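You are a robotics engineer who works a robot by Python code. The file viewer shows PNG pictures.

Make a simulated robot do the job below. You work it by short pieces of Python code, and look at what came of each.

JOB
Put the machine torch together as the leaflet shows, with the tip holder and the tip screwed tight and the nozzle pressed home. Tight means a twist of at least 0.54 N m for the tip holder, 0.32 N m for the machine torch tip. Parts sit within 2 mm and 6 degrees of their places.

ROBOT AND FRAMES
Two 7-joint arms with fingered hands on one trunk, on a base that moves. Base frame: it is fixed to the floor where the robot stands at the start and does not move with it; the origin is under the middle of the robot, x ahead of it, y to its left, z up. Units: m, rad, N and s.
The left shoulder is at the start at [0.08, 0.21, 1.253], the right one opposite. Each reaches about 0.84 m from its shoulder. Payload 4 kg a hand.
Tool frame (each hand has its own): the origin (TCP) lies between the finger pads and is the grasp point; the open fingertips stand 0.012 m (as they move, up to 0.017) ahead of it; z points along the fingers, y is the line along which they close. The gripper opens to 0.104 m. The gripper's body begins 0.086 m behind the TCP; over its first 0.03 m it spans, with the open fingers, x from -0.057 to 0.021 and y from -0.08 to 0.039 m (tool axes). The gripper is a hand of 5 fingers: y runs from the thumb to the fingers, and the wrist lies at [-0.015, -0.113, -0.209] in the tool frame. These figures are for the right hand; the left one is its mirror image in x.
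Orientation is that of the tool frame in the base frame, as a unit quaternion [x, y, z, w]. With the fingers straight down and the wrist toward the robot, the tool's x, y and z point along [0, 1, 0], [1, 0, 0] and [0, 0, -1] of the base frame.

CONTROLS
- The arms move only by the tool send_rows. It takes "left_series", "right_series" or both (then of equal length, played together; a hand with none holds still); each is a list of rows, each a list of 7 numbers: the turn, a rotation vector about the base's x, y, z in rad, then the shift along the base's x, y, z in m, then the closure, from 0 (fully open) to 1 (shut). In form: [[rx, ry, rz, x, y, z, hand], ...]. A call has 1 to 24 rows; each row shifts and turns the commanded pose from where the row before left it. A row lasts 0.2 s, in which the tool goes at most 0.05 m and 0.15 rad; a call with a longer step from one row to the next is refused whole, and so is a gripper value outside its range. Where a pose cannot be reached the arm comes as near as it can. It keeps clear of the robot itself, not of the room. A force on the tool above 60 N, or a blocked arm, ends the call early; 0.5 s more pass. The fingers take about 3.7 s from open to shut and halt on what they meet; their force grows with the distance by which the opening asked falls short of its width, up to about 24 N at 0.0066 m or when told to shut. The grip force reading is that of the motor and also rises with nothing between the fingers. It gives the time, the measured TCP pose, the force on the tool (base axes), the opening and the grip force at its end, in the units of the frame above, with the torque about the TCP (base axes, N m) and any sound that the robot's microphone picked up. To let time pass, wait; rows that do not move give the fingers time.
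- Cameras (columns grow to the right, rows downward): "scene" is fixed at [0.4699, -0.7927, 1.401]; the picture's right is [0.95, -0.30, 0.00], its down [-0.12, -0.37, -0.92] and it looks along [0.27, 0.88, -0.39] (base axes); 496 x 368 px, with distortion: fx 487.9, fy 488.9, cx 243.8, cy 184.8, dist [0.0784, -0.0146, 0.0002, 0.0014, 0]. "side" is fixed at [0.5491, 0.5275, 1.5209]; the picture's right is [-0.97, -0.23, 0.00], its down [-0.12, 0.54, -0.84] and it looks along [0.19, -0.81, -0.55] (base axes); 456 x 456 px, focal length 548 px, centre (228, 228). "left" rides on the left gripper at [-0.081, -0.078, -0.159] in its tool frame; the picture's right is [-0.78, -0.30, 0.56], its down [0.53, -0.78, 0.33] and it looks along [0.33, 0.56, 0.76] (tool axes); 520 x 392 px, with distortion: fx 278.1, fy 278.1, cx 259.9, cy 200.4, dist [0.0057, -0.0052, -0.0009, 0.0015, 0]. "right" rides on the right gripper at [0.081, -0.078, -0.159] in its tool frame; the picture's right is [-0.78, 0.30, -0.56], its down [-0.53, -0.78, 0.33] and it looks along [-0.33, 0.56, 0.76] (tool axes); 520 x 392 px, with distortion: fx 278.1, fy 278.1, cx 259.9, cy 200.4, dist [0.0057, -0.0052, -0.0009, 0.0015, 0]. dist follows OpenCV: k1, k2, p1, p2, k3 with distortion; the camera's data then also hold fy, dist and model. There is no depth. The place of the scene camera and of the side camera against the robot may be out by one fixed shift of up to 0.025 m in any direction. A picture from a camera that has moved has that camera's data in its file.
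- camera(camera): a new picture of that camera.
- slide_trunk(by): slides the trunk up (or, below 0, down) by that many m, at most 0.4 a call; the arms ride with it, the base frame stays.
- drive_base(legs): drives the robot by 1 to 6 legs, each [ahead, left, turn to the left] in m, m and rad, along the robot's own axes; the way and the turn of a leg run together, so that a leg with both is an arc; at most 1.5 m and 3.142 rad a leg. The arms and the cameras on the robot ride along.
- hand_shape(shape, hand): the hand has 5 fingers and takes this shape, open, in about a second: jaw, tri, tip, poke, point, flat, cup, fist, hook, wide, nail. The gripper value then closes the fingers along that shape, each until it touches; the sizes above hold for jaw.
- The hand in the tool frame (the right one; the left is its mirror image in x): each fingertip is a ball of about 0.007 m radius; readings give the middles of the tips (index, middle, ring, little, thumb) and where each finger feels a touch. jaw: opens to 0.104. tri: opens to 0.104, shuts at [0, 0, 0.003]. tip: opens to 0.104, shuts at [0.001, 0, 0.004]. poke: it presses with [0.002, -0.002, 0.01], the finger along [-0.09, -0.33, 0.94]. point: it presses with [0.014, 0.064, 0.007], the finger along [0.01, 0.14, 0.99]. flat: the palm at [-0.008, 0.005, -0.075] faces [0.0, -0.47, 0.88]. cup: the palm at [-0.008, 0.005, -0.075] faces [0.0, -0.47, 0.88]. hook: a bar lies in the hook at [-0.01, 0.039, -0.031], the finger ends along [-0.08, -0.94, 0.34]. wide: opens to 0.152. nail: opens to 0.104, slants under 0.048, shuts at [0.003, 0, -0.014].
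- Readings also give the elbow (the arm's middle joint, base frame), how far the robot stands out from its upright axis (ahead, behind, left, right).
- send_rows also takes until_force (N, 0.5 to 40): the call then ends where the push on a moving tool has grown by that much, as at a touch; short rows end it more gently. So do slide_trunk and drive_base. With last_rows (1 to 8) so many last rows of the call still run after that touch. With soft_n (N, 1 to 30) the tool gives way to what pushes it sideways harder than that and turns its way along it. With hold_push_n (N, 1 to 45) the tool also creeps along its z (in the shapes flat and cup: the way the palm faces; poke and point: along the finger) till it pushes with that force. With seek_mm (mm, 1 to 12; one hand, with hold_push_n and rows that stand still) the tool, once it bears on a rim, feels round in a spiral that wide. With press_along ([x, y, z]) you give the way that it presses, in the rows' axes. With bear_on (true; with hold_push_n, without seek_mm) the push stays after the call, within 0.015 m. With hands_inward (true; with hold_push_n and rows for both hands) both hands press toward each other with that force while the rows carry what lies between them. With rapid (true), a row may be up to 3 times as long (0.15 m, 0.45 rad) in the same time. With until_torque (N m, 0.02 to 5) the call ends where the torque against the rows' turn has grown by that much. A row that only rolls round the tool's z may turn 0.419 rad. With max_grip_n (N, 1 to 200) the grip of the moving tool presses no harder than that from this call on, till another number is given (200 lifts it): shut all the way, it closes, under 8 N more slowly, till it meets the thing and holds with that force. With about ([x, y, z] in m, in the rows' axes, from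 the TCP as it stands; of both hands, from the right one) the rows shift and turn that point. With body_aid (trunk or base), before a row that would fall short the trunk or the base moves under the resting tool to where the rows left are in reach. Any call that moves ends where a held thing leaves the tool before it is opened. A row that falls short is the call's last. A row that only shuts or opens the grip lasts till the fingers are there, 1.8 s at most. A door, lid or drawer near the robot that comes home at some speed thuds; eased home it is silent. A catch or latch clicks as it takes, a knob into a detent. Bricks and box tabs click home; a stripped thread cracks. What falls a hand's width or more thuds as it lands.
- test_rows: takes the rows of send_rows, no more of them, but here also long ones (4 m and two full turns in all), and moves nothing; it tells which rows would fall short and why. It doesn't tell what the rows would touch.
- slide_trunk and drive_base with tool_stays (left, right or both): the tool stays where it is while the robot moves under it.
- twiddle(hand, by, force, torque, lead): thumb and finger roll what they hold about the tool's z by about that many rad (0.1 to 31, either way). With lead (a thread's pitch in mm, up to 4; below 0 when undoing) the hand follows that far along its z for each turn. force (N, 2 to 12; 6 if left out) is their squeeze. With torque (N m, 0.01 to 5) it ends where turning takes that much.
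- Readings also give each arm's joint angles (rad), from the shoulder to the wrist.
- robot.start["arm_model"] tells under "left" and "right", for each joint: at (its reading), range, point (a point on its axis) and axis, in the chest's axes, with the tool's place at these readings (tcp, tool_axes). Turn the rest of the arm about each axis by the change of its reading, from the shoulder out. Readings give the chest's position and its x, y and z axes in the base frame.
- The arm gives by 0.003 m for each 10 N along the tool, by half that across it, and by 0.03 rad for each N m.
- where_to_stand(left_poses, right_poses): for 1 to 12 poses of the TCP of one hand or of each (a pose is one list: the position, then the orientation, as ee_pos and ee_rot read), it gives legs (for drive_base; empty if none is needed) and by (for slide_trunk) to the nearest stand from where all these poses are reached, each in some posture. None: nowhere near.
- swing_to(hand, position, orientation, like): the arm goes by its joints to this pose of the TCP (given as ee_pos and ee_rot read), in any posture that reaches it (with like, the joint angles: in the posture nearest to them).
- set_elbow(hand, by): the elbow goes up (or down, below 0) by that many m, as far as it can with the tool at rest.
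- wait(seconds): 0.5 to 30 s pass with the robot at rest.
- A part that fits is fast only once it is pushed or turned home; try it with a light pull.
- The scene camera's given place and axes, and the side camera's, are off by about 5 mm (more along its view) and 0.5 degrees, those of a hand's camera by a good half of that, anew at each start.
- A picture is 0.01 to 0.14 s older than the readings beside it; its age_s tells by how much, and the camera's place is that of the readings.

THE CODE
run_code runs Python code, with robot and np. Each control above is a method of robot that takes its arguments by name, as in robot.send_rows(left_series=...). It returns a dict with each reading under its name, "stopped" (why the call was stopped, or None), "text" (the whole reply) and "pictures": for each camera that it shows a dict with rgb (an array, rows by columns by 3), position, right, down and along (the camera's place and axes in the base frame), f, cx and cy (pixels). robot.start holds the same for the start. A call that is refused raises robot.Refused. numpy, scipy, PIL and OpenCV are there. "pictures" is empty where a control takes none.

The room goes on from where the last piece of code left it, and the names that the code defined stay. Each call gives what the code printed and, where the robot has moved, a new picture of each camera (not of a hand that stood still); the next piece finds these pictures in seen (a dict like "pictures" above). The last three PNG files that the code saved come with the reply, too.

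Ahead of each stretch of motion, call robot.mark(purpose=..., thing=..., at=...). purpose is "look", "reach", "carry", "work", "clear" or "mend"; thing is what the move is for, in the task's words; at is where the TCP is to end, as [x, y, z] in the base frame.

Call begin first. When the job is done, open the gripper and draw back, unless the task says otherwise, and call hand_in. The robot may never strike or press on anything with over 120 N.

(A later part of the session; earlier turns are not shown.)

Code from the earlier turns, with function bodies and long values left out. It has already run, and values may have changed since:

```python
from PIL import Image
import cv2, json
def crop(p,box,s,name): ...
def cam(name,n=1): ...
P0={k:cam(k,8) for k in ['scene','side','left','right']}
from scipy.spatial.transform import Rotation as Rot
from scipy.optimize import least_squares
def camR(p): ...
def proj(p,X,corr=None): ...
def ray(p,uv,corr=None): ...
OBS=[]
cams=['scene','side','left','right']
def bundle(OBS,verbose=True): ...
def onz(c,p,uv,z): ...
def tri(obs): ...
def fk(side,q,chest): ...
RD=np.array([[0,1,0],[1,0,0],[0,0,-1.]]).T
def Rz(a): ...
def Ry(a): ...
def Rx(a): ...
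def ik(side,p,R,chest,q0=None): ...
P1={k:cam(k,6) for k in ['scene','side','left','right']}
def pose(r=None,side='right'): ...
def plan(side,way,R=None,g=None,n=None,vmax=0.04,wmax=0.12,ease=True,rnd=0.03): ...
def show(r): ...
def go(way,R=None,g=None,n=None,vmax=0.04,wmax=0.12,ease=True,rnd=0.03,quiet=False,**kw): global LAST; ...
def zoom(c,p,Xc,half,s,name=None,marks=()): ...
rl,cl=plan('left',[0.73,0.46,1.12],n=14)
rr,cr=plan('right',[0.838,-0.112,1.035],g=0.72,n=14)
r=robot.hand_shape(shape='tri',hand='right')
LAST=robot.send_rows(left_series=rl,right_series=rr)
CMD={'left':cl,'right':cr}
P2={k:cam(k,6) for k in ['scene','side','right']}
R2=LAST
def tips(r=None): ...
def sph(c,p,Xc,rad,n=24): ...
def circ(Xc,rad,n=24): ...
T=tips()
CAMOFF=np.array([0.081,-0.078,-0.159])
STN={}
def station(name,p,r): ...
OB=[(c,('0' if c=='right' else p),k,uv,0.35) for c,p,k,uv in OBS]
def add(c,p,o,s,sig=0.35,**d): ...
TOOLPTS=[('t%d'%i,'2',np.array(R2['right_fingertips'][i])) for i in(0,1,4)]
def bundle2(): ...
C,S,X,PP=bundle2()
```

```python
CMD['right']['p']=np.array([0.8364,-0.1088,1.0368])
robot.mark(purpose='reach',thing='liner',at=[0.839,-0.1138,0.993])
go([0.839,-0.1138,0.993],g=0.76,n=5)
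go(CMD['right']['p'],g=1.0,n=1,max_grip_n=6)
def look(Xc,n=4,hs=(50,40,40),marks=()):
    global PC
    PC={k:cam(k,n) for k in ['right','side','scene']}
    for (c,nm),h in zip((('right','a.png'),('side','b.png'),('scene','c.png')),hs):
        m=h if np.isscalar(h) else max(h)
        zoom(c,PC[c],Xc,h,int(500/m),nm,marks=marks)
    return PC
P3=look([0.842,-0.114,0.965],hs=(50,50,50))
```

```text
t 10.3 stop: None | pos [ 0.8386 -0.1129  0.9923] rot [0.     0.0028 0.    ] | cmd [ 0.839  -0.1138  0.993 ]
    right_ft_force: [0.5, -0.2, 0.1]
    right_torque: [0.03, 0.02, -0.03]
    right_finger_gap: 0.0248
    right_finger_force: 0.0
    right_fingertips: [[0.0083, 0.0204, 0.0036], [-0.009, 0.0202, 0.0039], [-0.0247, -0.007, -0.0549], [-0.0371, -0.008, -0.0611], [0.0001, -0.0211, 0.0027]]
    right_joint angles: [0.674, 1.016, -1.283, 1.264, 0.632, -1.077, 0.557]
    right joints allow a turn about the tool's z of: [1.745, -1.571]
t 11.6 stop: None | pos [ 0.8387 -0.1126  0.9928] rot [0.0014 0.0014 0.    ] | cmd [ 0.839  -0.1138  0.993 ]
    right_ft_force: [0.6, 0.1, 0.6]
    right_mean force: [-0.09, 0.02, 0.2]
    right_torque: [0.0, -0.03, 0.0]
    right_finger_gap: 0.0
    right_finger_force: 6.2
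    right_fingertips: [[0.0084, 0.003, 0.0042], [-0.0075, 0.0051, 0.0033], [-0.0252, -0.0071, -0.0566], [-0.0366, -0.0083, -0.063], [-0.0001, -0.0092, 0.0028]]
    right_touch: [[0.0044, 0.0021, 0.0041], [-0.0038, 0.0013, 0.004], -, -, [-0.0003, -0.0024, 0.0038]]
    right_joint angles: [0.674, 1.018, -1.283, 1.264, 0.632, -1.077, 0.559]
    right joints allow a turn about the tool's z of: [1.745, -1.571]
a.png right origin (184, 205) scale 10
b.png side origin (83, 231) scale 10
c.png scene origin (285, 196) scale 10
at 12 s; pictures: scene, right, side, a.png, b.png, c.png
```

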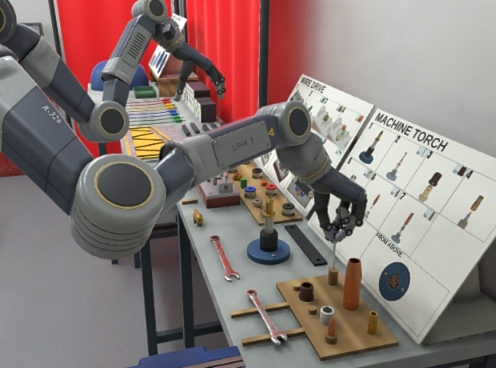

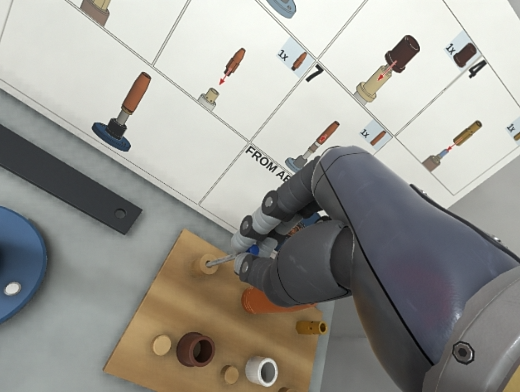

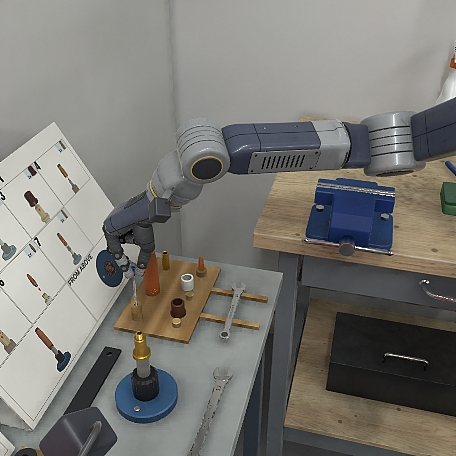

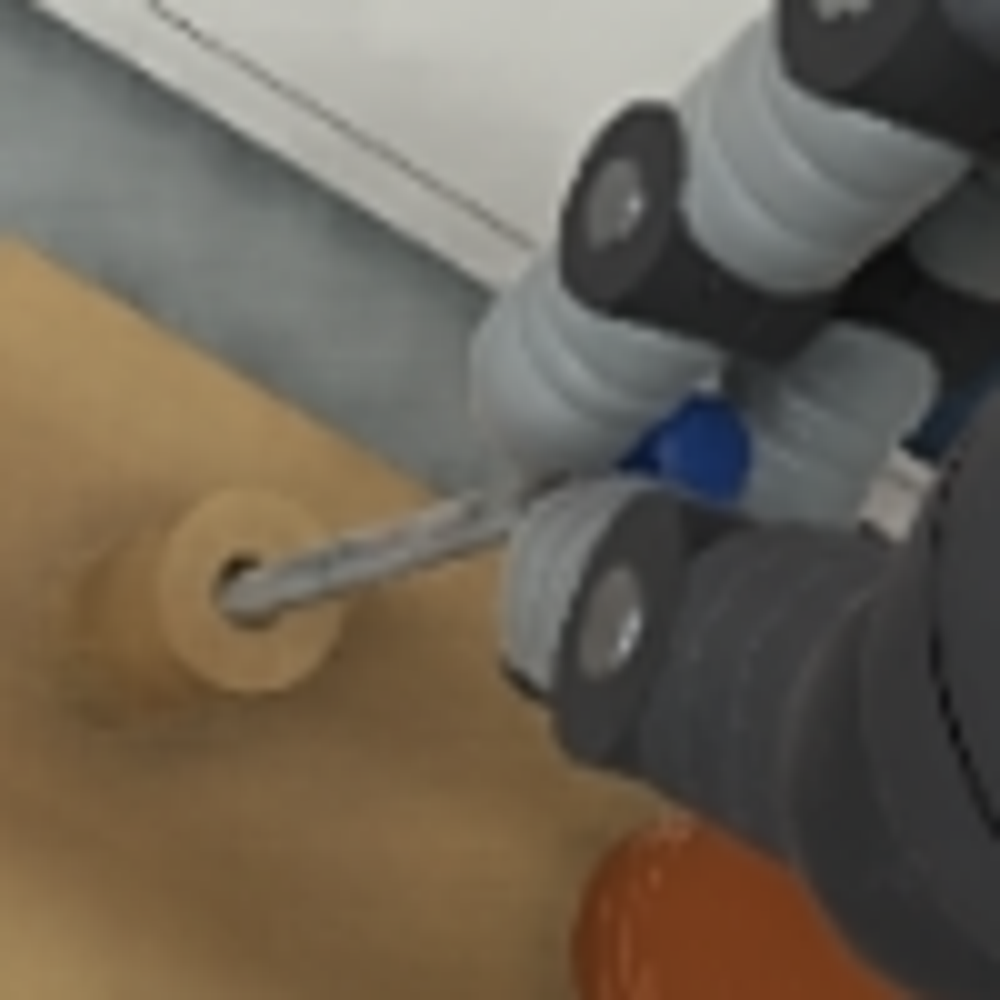

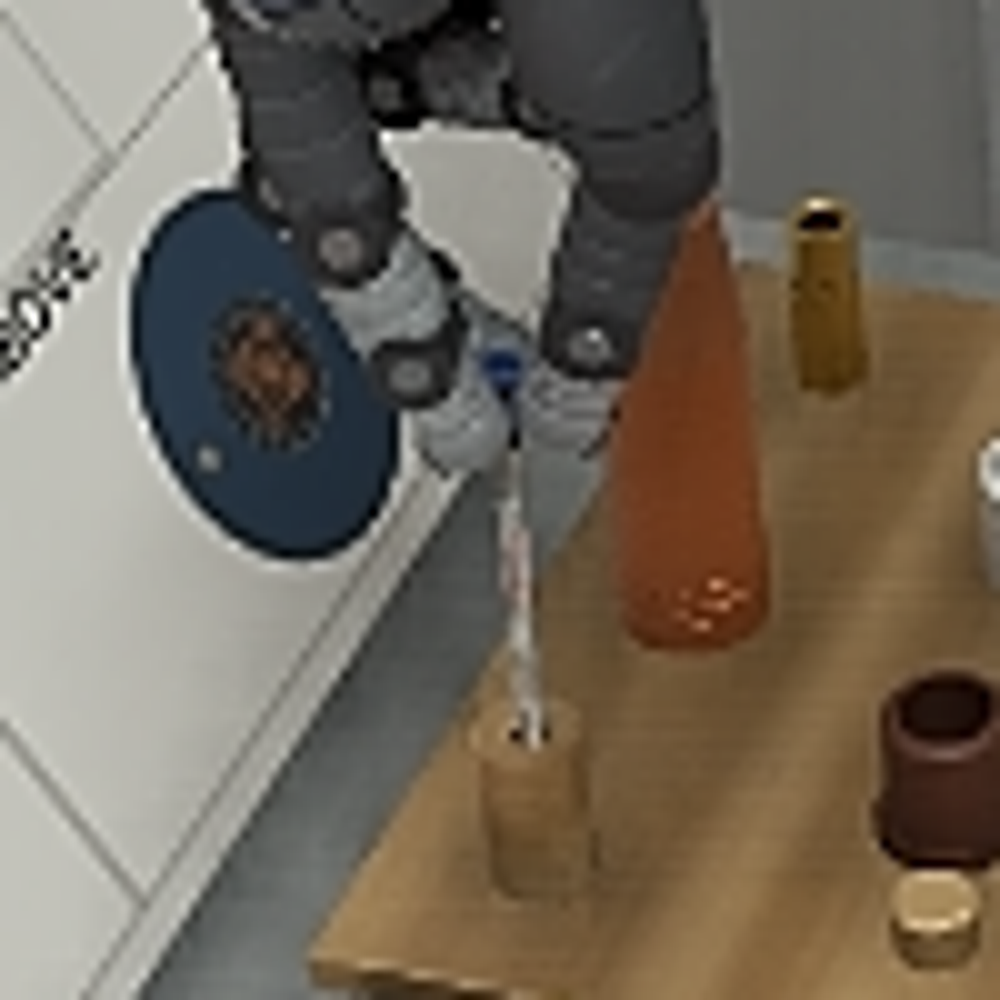

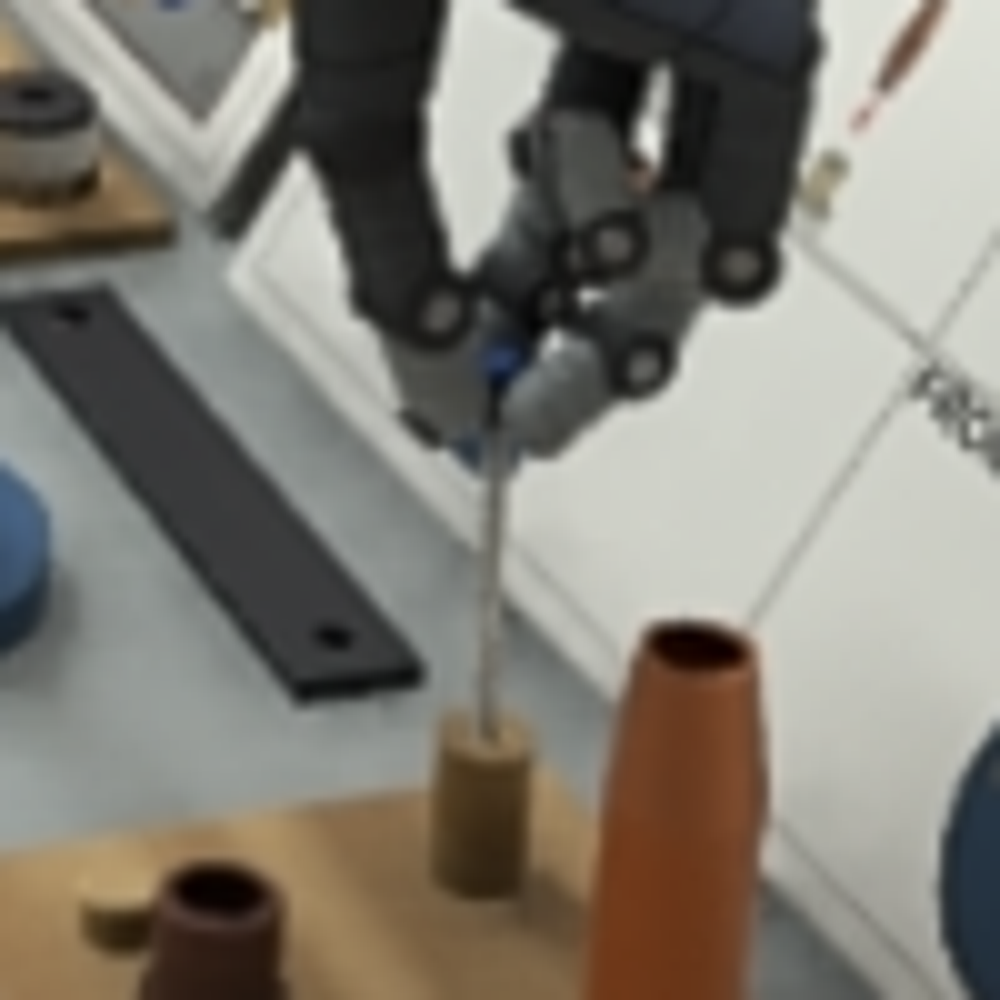

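```python
R3=LAST
robot.mark(purpose='carry',thing='liner',at=[0.7695,0.0333,1.122])
go([[0.839,-0.1138,1.125],[0.7695,0.0333,1.122]],n=16,rnd=0.07)
P4=look([0.7716,0.0335,1.06],n=6,hs=(55,55,55)); R4=LAST
```

```text
t 15.5 stop: None | pos [0.7707 0.0328 1.122 ] rot [0.0014 0.0014 0.    ] | cmd [0.7695 0.0333 1.122 ]
    right_ft_force: [-0.4, 0.0, 0.0]
    right_torque: [0.02, 0.02, -0.01]
    right_finger_gap: 0.0
    right_finger_force: 3.1
    right_fingertips: [[0.0081, -0.0002, 0.0036], [-0.0095, 0.0023, 0.0037], [-0.0247, -0.0066, -0.0605], [-0.037, -0.0065, -0.067], [-0.0012, -0.0067, 0.0016]]
    right_joint angles: [0.398, 1.237, -1.222, 1.581, 0.667, -1.555, 0.974]
    right joints allow a turn about the tool's z of: [1.92, -2.443]
    heard: thud
a.png right origin (158, 208) scale 9
b.png side origin (80, 247) scale 9
c.png scene origin (215, 117) scale 9
at 15 s; pictures: scene, right, side, a.png, b.png, c.png
```

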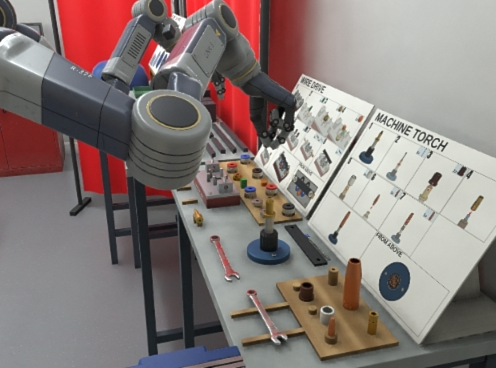

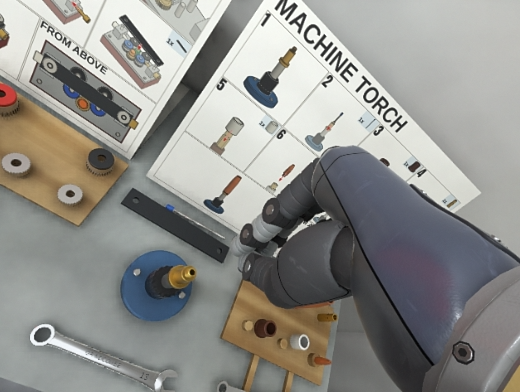

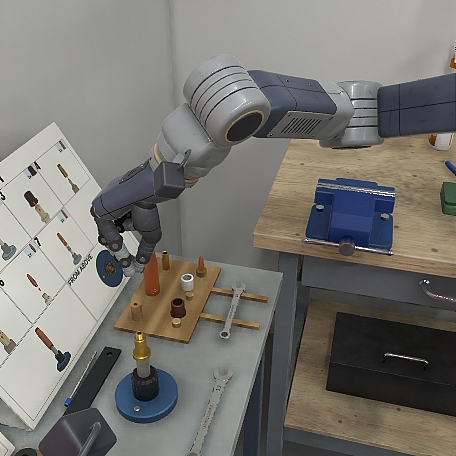

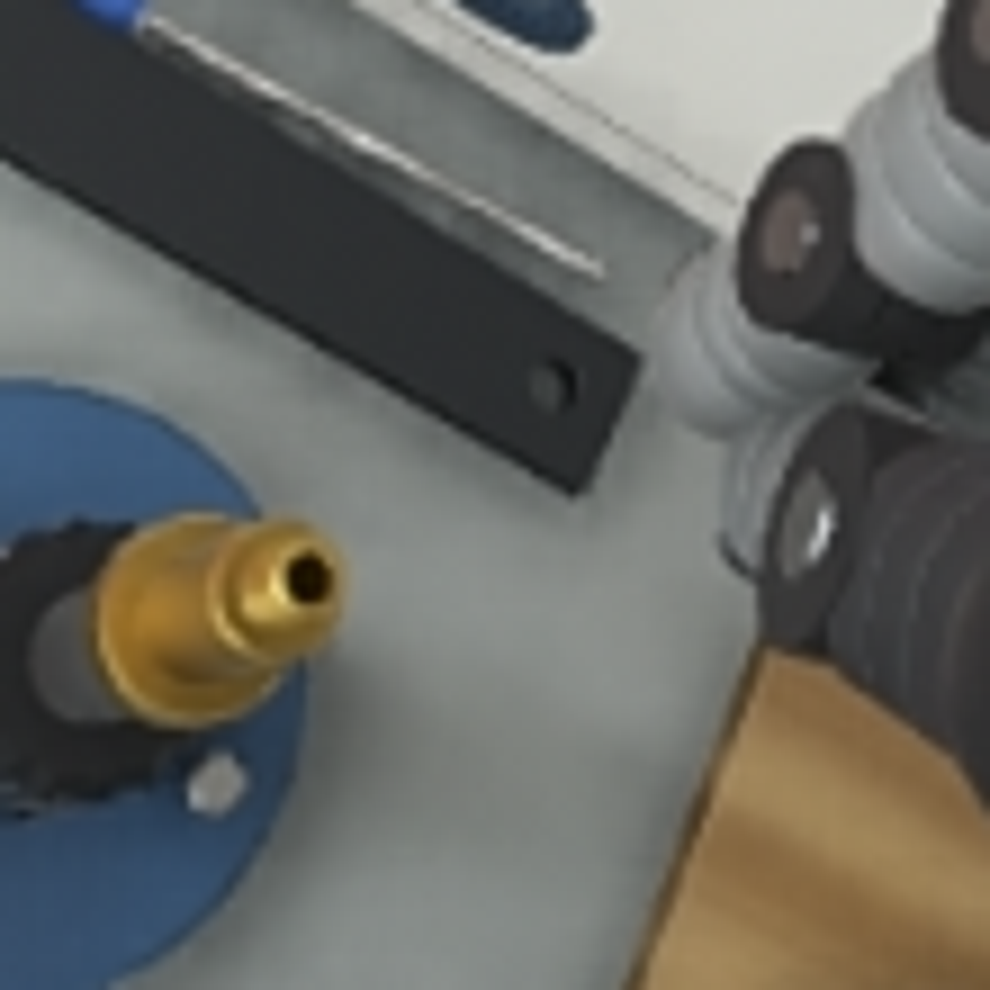

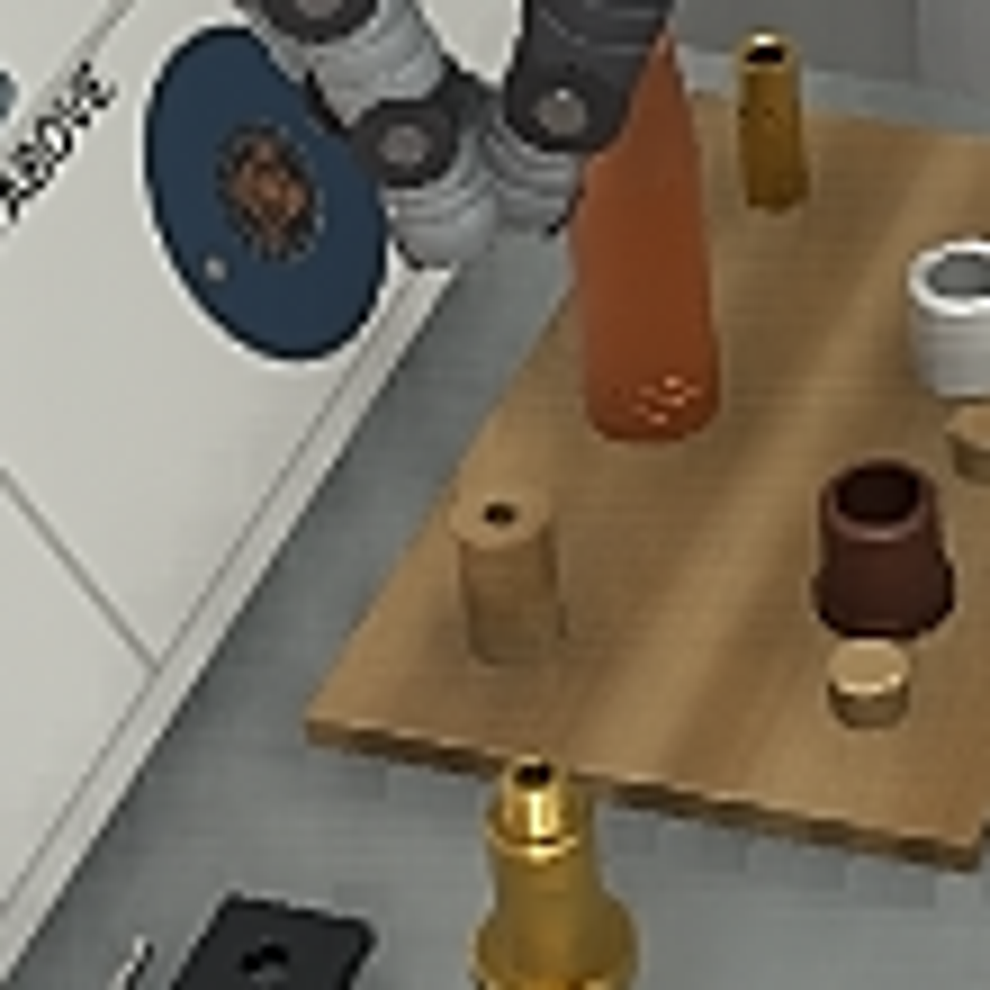

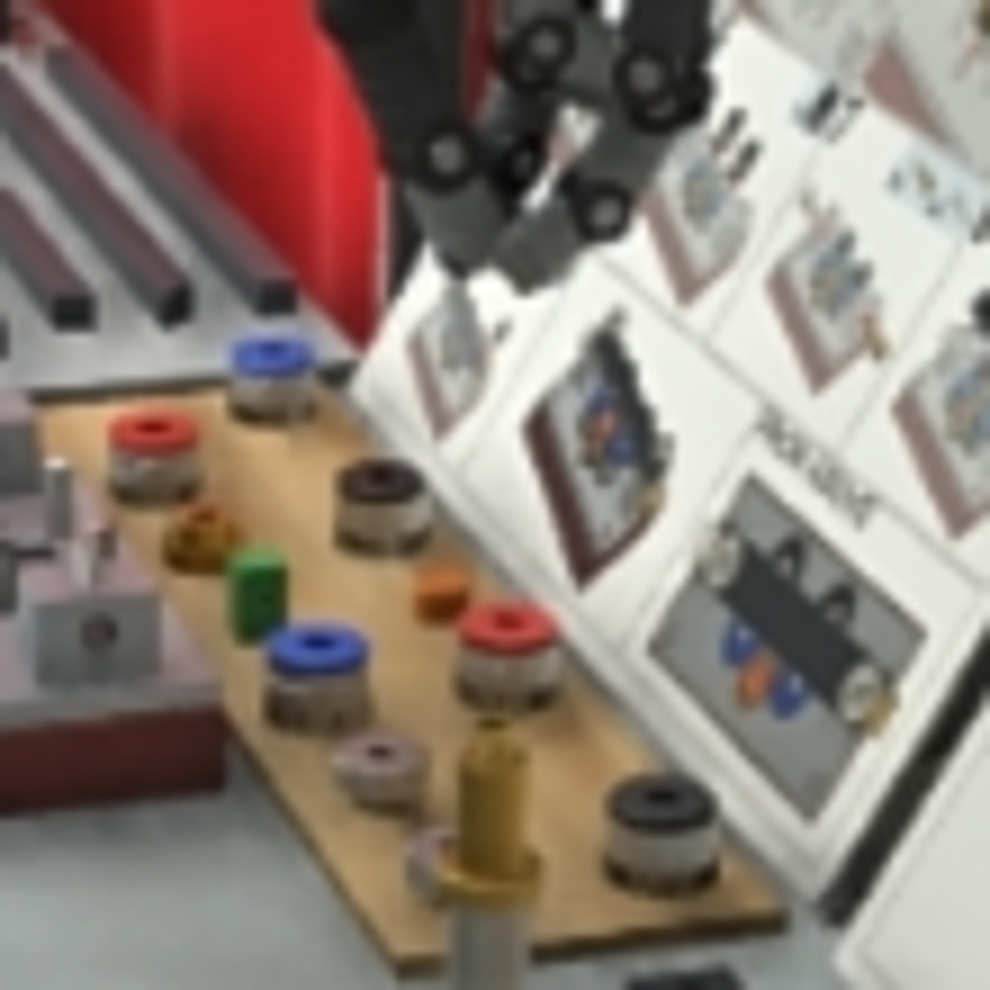

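```python
for c,nm,h,s in(('right','a.png',(62,50),10),('side','b.png',55,10),('scene','c.png',36,15)):
    zoom(c,P4[c],[0.86,0.025,0.887],h,s,nm)
```

```text
a.png right origin (130, 181) scale 10
b.png side origin (37, 323) scale 10
c.png scene origin (273, 209) scale 15
at 15 s; pictures: a.png, b.png, c.png
```

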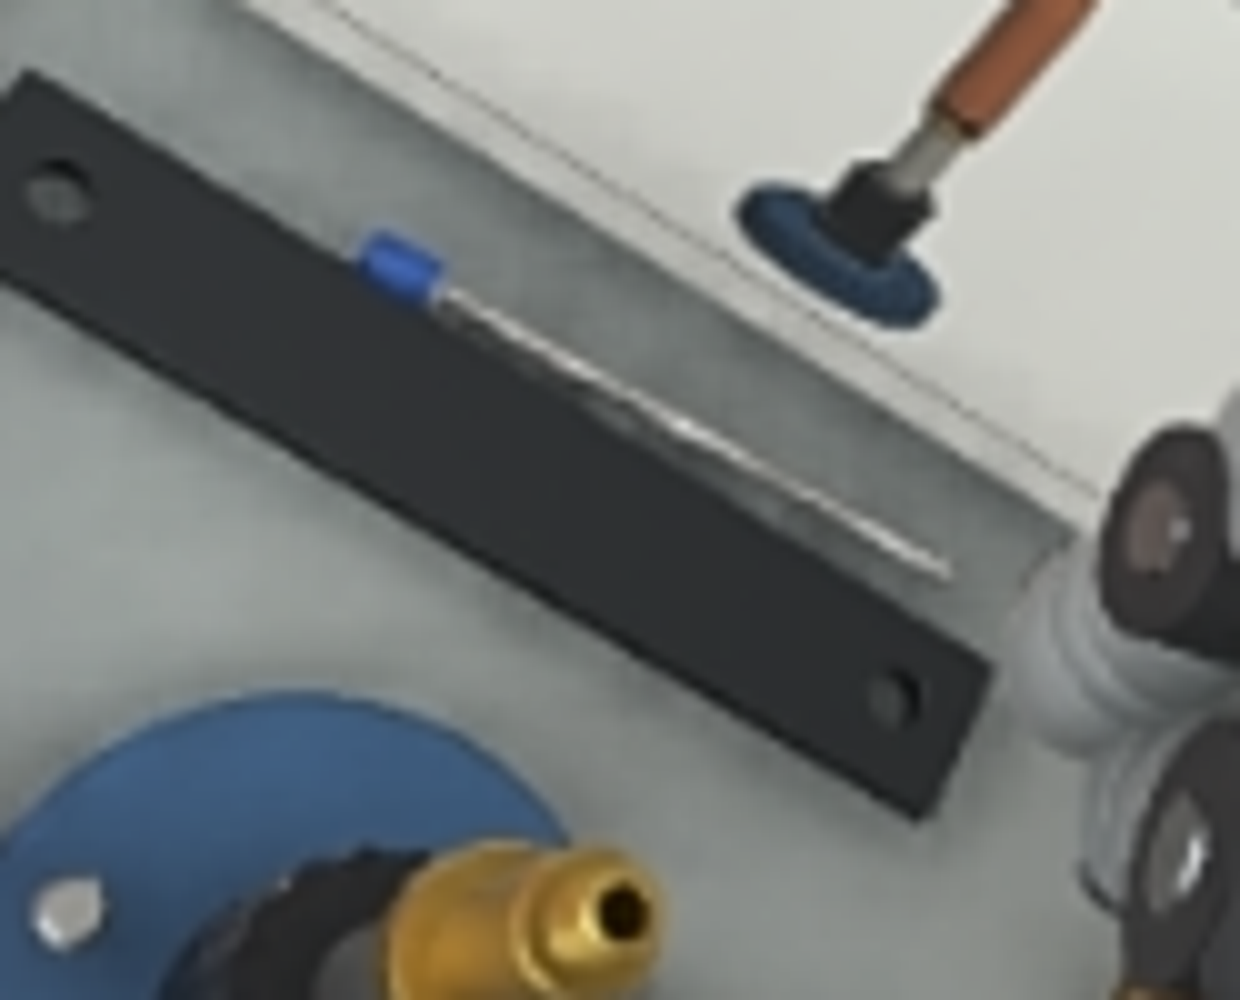

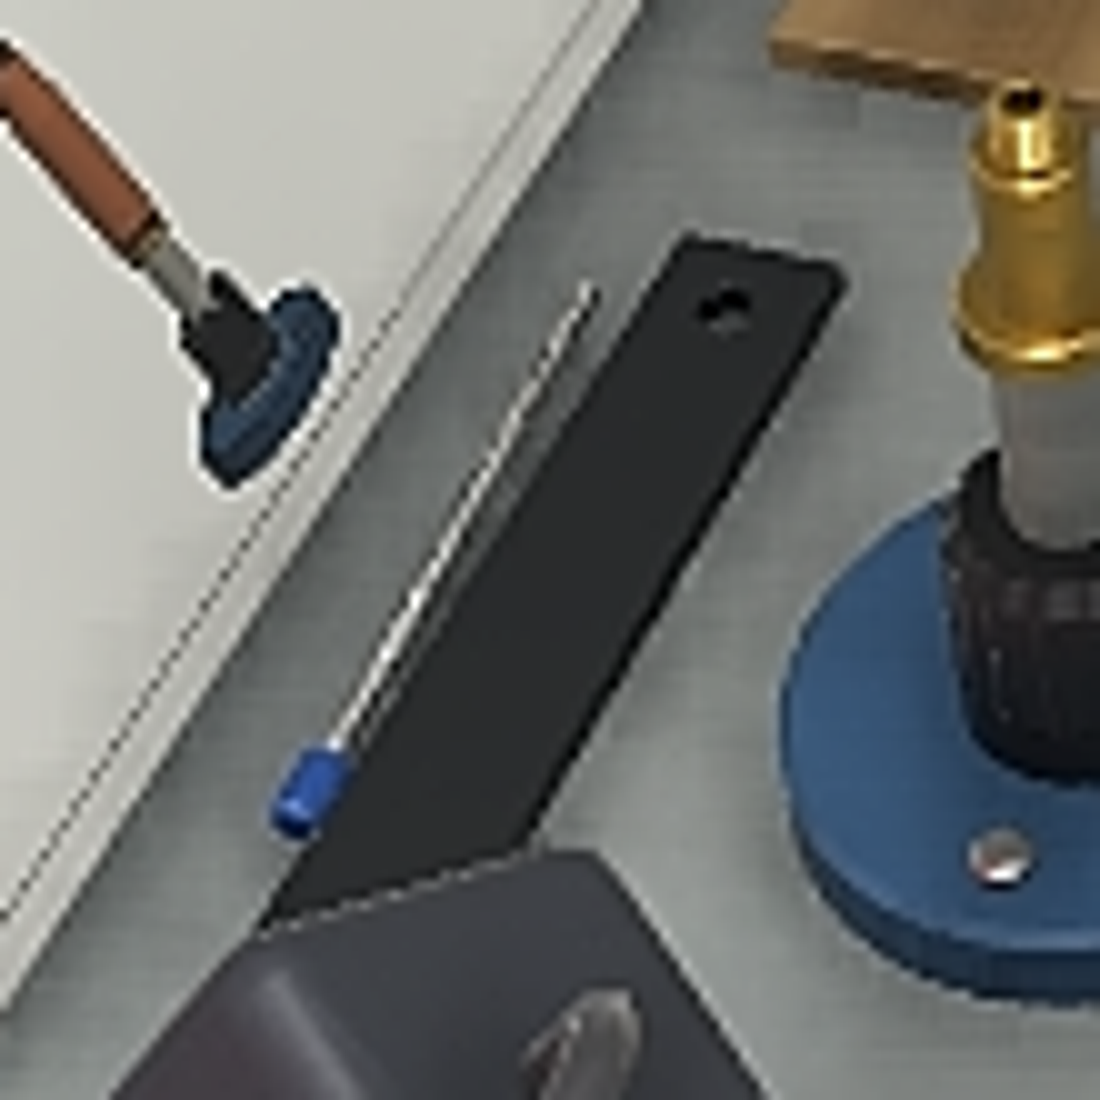

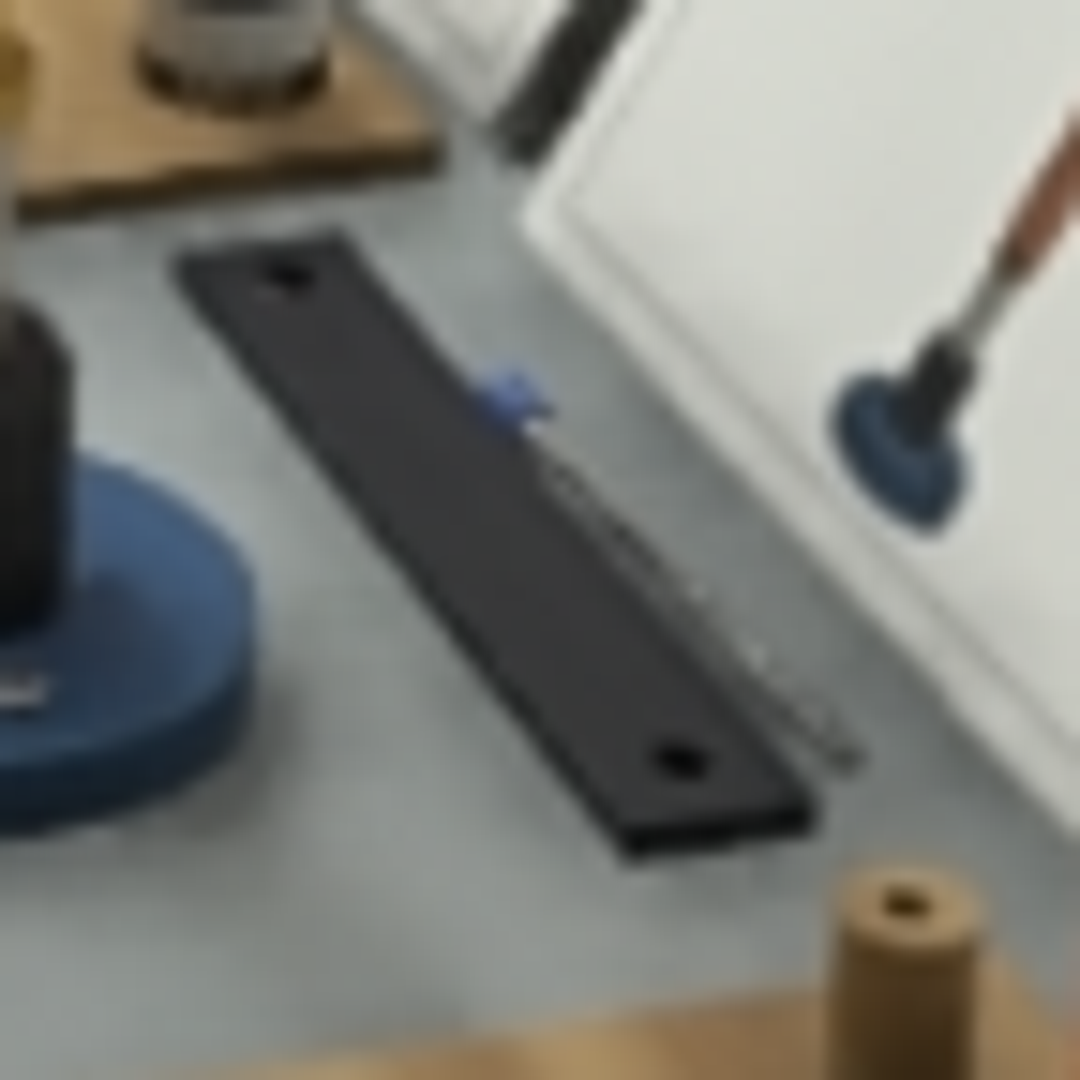

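```python
station('4',P4['right'],R4); station('3',P3['right'],R3)
add('right','4',(130,181),10,cap2=(400,267),end2=(948,575),k1=(30,68),k2=(995,665),k3=(925,818),h1=(60,190),h2=(895,698),neck=(624,910),s1=(70,913))
add('right','4',(158,208),9,s2=(217,785))
add('side',P4['side'],(37,323),10,cap2=(311,792),end2=(590,287),k2=(683,233),k3=(848,263),h2=(724,308),neck=(1023,99))
add('scene',P4['scene'],(273,209),15,cap2=(512,402),end2=(850,760),k1=(338,232),k2=(818,800),k3=(620,828),h1=(287,276),h2=(682,762),lsth=(906,903))
add('side',P4['side'],(80,247),9,lsth=(501,514))
add('right','3',(184,205),10,lsth=(248,590),b4=(615,200),b5=(612,618))
add('side',P3['side'],(83,231),10,b4=(408,377),b5=(591,345))
C,S,X,PP=bundle2()
# leaflet lower edge: line seen from side, scene and right
def line_planes(obs):
    N=[];d=[]
    for c,p,a,b in obs:
        o,d1=ray(p,a,C[c]); _,d2=ray(p,b,C[c]); n=np.cross(d1,d2); n/=np.linalg.norm(n); N.append(n); d.append(n@o)
    return np.array(N),np.array(d)
def px(o,s,uv): return np.array(o)+np.array(uv)/s-.5
N,d=line_planes([('right',PP['4'],px((130,181),10,(240,5)),px((130,181),10,(1075,530))),('side',P4['side'],px((37,323),10,(645,5)),px((37,323),10,(5,1010))),('scene',P4['scene'],px((273,209),15,(525,245)),px((273,209),15,(1075,840)))])
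for y in(0.1,0.0):
    print(y,np.linalg.lstsq(N[:,[0,2]],d-N[:,1]*y,rcond=None)[0])
print('top left',tri([('scene',P0['scene'],(377,108)),('left',P0['left'],(195,15)),('left',P1['left'],(309,65))]))
print('top right',tri([('side',P0['side'],(54,122)),('right',PP['1'],(291.5,107.5)),('right',PP['2'],(514,138))]))
```

```text
scene [-0.0037 -0.0023  0.0006 -0.011  -0.0009 -0.0026]
side [-0.001   0.0026  0.0064  0.0135 -0.0019  0.0028]
left [ 0.0007  0.0043 -0.0032 -0.0011 -0.003   0.0004]
right [ 0.0027 -0.0044 -0.0009  0.002   0.0001  0.0012]
stn 0 [-0.     -0.0009  0.0003 -0.0003  0.     -0.0005] [ 0.4539 -0.339   1.2312]
stn 1 [-0.0003  0.0009 -0.0006  0.0006  0.0002  0.0004] [ 0.6546 -0.2383  1.3094]
stn 2 [ 0.0005 -0.0002  0.0003 -0.0003 -0.      0.0001] [ 0.8366 -0.109   1.037 ]
stn 3 [-0.0003 -0.0002 -0.     -0.     -0.      0.    ] [ 0.8386 -0.1136  0.9923]
stn 4 [-0.0001  0.0005 -0.0001 -0.0001 -0.0002 -0.0002] [0.7702 0.0332 1.122 ]
b1 [ 0.8662 -0.0923  1.0464] [0.0009 0.0008 0.0012]
b2 [ 0.8721 -0.09    1.0714] [0.001  0.0008 0.0011]
b3 [ 0.8043 -0.1012  1.0529] [0.0007 0.001  0.0014]
b4 [ 0.8475 -0.0972  1.0033] [0.001  0.001  0.0015]
b5 [ 0.82   -0.1042  1.0094] [0.0009 0.0012 0.0017]
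brown [ 0.7784 -0.1403  0.9142] [0.0007 0.0007 0.0009]
cBL [ 0.8725 -0.0854  0.8872] [0.0008 0.0007 0.0011]
cBR [ 0.867  -0.2837  0.8895] [0.001  0.0009 0.0012]
cFL [ 0.7441 -0.0829  0.8876] [0.0007 0.0007 0.001 ]
cFR [ 0.739  -0.2803  0.8887] [0.0009 0.0009 0.0011]
cap [ 0.8449 -0.1153  0.9894] [0.0006 0.0006 0.0008]
cap2 [0.876  0.0708 0.8844] [0.0009 0.0008 0.0013]
end2 [ 0.8797 -0.0298  0.8826] [0.0008 0.0009 0.0011]
h1 [0.8594 0.1161 0.8852] [0.001  0.0009 0.0017]
h2 [ 0.8557 -0.0283  0.8856] [0.0008 0.0008 0.0011]
hold [ 0.8384 -0.2536  0.9255] [0.0008 0.0008 0.0009]
k1 [0.8734 0.1288 0.8843] [0.0011 0.0009 0.0018]
k2 [ 0.8689 -0.0419  0.8854] [0.0008 0.0009 0.0011]
k3 [ 0.8406 -0.041   0.8859] [0.0008 0.0008 0.0011]
lst [ 0.8424 -0.1143  0.9181] [0.0007 0.0007 0.0009]
lsth [ 0.8425 -0.1136  0.9182] [0.0007 0.0007 0.001 ]
neck [0.7718 0.0328 1.0073] [0.0006 0.0006 0.0009]
noz [ 0.8406 -0.1838  0.978 ] [0.0007 0.0007 0.0008]
p1 [ 0.7724 -0.1121  0.8976] [0.0007 0.0007 0.0009]
p2 [ 0.7708 -0.1821  0.8978] [0.0007 0.0007 0.0009]
ring [ 0.6889 -0.1043  0.8941] [0.0007 0.0007 0.001 ]
s1 [0.7721 0.0661 0.8952] [0.0007 0.0008 0.0012]
s2 [ 0.7706 -0.0004  0.8958] [0.0007 0.0007 0.0011]
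t0 [ 0.8591 -0.1006  1.0332] [0.0005 0.0005 0.0006]
t1 [ 0.8591 -0.118   1.0331] [0.0005 0.0005 0.0006]
t4 [ 0.8137 -0.109   1.0341] [0.0005 0.0005 0.0006]
tip [ 0.7694 -0.2515  0.93  ] [0.0008 0.0008 0.001 ]
white [ 0.7831 -0.2094  0.912 ] [0.0007 0.0007 0.0009]
out left neck [-0.3997 -0.6486]
0.1 [0.9013 0.8808]
0.0 [0.8996 0.8821]
top left (array([1.0512, 0.1222, 1.1438]), [0.0015, 0.0009, 0.0024])
top right (array([ 1.0459, -0.2964,  1.1445]), [0.0005, 0.0004, 0.0007])
at 15 s; pictures: none, as the robot has not moved
```

```python
ch=np.array(LAST['chest position']); print(ch)
qn=np.array(LAST['right_joint angles'])
for a in(0,10,20,30,40):
    Rp=Rz(0.037)@Rx(-np.radians(a))@RD
    q,e,m,el=ik('right',np.array([0.876,0.071,0.878]),Rp,ch,qn)
    print('pick',a,np.round(q,2),round(e,2),round(m,2),el,'z',Rp[:,2])
    for yaw in(0,-0.4,-0.8):
        Ri=Rz(yaw)@Rx(np.pi/2-np.radians(a))@RD
        for z in(1.12,1.015):
            q2,e,m,el=ik('right',np.array([0.772,0.033,z]),Ri,ch,q)
            print('    ins',yaw,z,np.round(q2,2),round(e,2),round(m,2),el)
```

```text
[0.2059 0.1003 1.3333]
pick 0 [-0.14  0.87 -0.62  0.58  0.12 -0.8   0.6 ] 0.0 0.54 [ 0.5013 -0.0901  1.1285] z [ 0.  0. -1.]
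    ins 0 1.12 [ 0.3   0.36 -0.16  1.34  1.56 -1.07  0.15] 0.0 0.94 [ 0.3662 -0.1373  1.0465]
    ins 0 1.015 [ 0.03  0.36  0.24  1.    1.58 -1.17 -0.24] 0.0 0.84 [ 0.3698 -0.1063  1.0461]
    ins -0.4 1.12 [-0.38  0.11  0.44  1.64  1.27 -0.61  0.3 ] 0.0 0.93 [ 0.2947 -0.0948  1.0337]
    ins -0.4 1.015 [-0.74  0.12  0.86  1.31  1.72 -0.65 -0.3 ] 0.0 1.13 [ 0.2891 -0.0827  1.0343]
    ins -0.8 1.12 [ 0.53 -0.01 -0.82  1.74 -0.76 -0.23  2.31] 0.01 0.69 [ 0.2625 -0.1134  1.0338]
    ins -0.8 1.015 [-0.21 -0.03 -0.08  1.41  0.74  0.24  0.85] 0.0 1.13 [ 0.2564 -0.1159  1.0343]
pick 10 [-0.25  0.92 -0.56  0.47 -0.09 -0.87  0.66] 0.0 0.44 [ 0.5067 -0.062   1.1391] z [ 0.0064 -0.1735 -0.9848]
    ins 0 1.12 [ 0.53  0.43 -0.5   1.43  1.45 -1.01  0.26] 0.0 1.0 [ 0.371  -0.1716  1.0536]
    ins 0 1.015 [ 0.24  0.34 -0.1   1.14  1.5  -1.06 -0.14] 0.0 0.94 [ 0.3615 -0.1301  1.0445]
    ins -0.4 1.12 [ 0.37  0.15 -0.39  1.73  0.93 -0.65  0.64] 0.0 0.84 [ 0.3055 -0.1256  1.0345]
    ins -0.4 1.015 [-0.46  0.09  0.52  1.44  1.36 -0.58  0.  ] 0.0 1.13 [ 0.2862 -0.096   1.0334]
    ins -0.8 1.12 [-0.62  0.04  0.34  1.83 -0.37 -0.47  1.81] 0.0 0.73 [ 0.2734 -0.1073  1.0332]
    ins -0.8 1.015 [ 1.2  -0.18 -1.31  1.54 -0.07 -0.06  1.37] 0.0 0.66 [ 0.2441 -0.061   1.0393]
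pick 20 [-0.43  0.99 -0.18  0.27 -0.55 -0.88  0.68] 0.02 0.23 [ 0.5028 -0.0123  1.1534] z [ 0.0127 -0.3418 -0.9397]
    ins 0 1.12 [ 0.52  0.47 -0.5   1.5   1.25 -1.07  0.37] 0.01 0.94 [ 0.3825 -0.1762  1.0585]
    ins 0 1.015 [ 0.26  0.34 -0.14  1.26  1.28 -1.05 -0.02] 0.0 0.96 [ 0.3614 -0.1324  1.0447]
    ins -0.4 1.12 [ 0.17  0.2  -0.19  1.79  0.66 -0.83  0.78] 0.0 0.78 [ 0.3237 -0.1193  1.0362]
    ins -0.4 1.015 [ 0.14  0.09 -0.15  1.54  0.95 -0.59  0.36] 0.0 1.03 [ 0.2909 -0.1127  1.0333]
    ins -0.8 1.12 [-0.64  0.12  0.37  1.89 -0.28 -0.73  1.58] 0.0 0.68 [ 0.2926 -0.0926  1.0337]
    ins -0.8 1.015 [ 0.25 -0.   -0.55  1.63 -0.53 -0.39  1.91] 0.0 0.93 [ 0.2634 -0.1144  1.0338]
pick 30 [-0.5   1.1  -0.58  0.03 -0.35 -0.9   0.82] 7.48 0.0 [0.5159 0.0058 1.1827] z [ 0.0185 -0.4997 -0.866 ]
    ins 0 1.12 [ 0.6   0.56 -0.67  1.56  1.11 -1.08  0.5 ] 0.01 0.93 [ 0.3964 -0.2012  1.0716]
    ins 0 1.015 [ 0.58  0.41 -0.64  1.36  1.19 -0.95  0.16] 0.0 1.06 [ 0.3635 -0.175   1.0521]
    ins -0.4 1.12 [ 0.47  0.33 -0.61  1.83  0.48 -0.96  0.99] 0.01 0.74 [ 0.3508 -0.1556  1.0449]
    ins -0.4 1.015 [ 0.23  0.14 -0.3   1.62  0.6  -0.69  0.63] 0.0 0.95 [ 0.3031 -0.1195  1.034 ]
    ins -0.8 1.12 [-0.67  0.23  0.4   1.91 -0.3  -0.98  1.42] 0.0 0.66 [ 0.3183 -0.0709  1.0376]
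    ins -0.8 1.015 [-0.59  0.06  0.29  1.69 -0.41 -0.64  1.66] 0.0 0.88 [ 0.2794 -0.1044  1.0332]
pick 40 [-0.54  1.08 -0.75  0.03 -0.32 -0.99  0.83] 25.21 0.0 [0.5107 0.0123 1.1798] z [ 0.0238 -0.6423 -0.766 ]
    ins 0 1.12 [ 0.59  0.64 -0.73  1.61  0.97 -1.15  0.6 ] 0.01 0.86 [ 0.4144 -0.2136  1.0851]
    ins 0 1.015 [ 0.5   0.42 -0.59  1.44  0.94 -1.01  0.27] 0.01 1.0 [ 0.3719 -0.1704  1.0536]
    ins -0.4 1.12 [ 0.61  0.53 -0.9   1.83  0.4  -1.1   1.19] 0.0 0.73 [ 0.3891 -0.2019  1.0687]
    ins -0.4 1.015 [ 0.37  0.22 -0.54  1.66  0.35 -0.84  0.84] 0.0 0.91 [ 0.3237 -0.1356  1.0372]
    ins -0.8 1.12 [-0.69  0.36  0.41  1.89 -0.36 -1.2   1.28] 0.02 0.68 [ 0.347  -0.046   1.0468]
    ins -0.8 1.015 [-0.64  0.15  0.32  1.71 -0.4  -0.88  1.49] 0.0 0.86 [ 0.3013 -0.0873  1.0344]
at 15 s; pictures: none, as the robot has not moved
```

```python
print('wire drive pin',tri([('scene',P0['scene'],(225.1,175.5)),('left',P1['left'],(346.5,329.8))]))
robot.mark(purpose='mend',thing='liner',at=[0.84,0.07,1.06])
r=robot.hand_shape(shape='nail',hand='right'); print(r['right_fingertips']); CMD['right']['g']=0
CMD['right']['p']=np.array([0.7700,0.0333,1.122])
go([0.85,0.07,1.06],g=0.84,n=15,max_grip_n=5)
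P5=look([0.85,0.07,1.085],n=6,hs=(50,40,33)); R5=LAST
T=tips()
for c,nm,h,s in(('right','a.png',50,11),('side','b.png',40,14),('scene','c.png',30,18)):
    zoom(c,P5[c],[0.85,0.07,1.085],h,s,nm,marks=[sph(c,P5[c],T[i],0.007) for i in(0,1,4)])
```

```text
wire drive pin (array([0.752 , 0.2925, 0.9561]), [0.0003, 0.0003])
[[0.0035, 0.0577, 0.0033], [-0.0086, -0.0055, -0.0433], [-0.0247, -0.0068, -0.0555], [-0.0374, -0.0069, -0.0635], [-0.0009, -0.0577, 0.0023]]
t 20.6 stop: None | pos [0.8501 0.0704 1.0601] rot [0.0014 0.0014 0.    ] | cmd [0.85 0.07 1.06]
    right_ft_force: [0.8, 0.1, 0.3]
    right_torque: [0.0, -0.02, -0.04]
    right_finger_gap: 0.0166
    right_finger_force: 0.1
    right_fingertips: [[0.0037, 0.0173, -0.0136], [-0.0091, -0.0041, -0.0477], [-0.0247, -0.007, -0.0545], [-0.0369, -0.008, -0.0603], [0.0019, -0.0157, -0.0154]]
    right_joint angles: [0.187, 1.22, -1.243, 1.131, 0.616, -1.276, 0.899]
    right joints allow a turn about the tool's z of: [1.222, -1.571]
a.png right origin (223, 194) scale 10
b.png side origin (22, 256) scale 12
c.png scene origin (267, 117) scale 15
a.png right origin (223, 194) scale 11
b.png side origin (22, 256) scale 14
c.png scene origin (270, 120) scale 18
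at 21 s; pictures: scene, right, side, a.png, b.png, c.png
```

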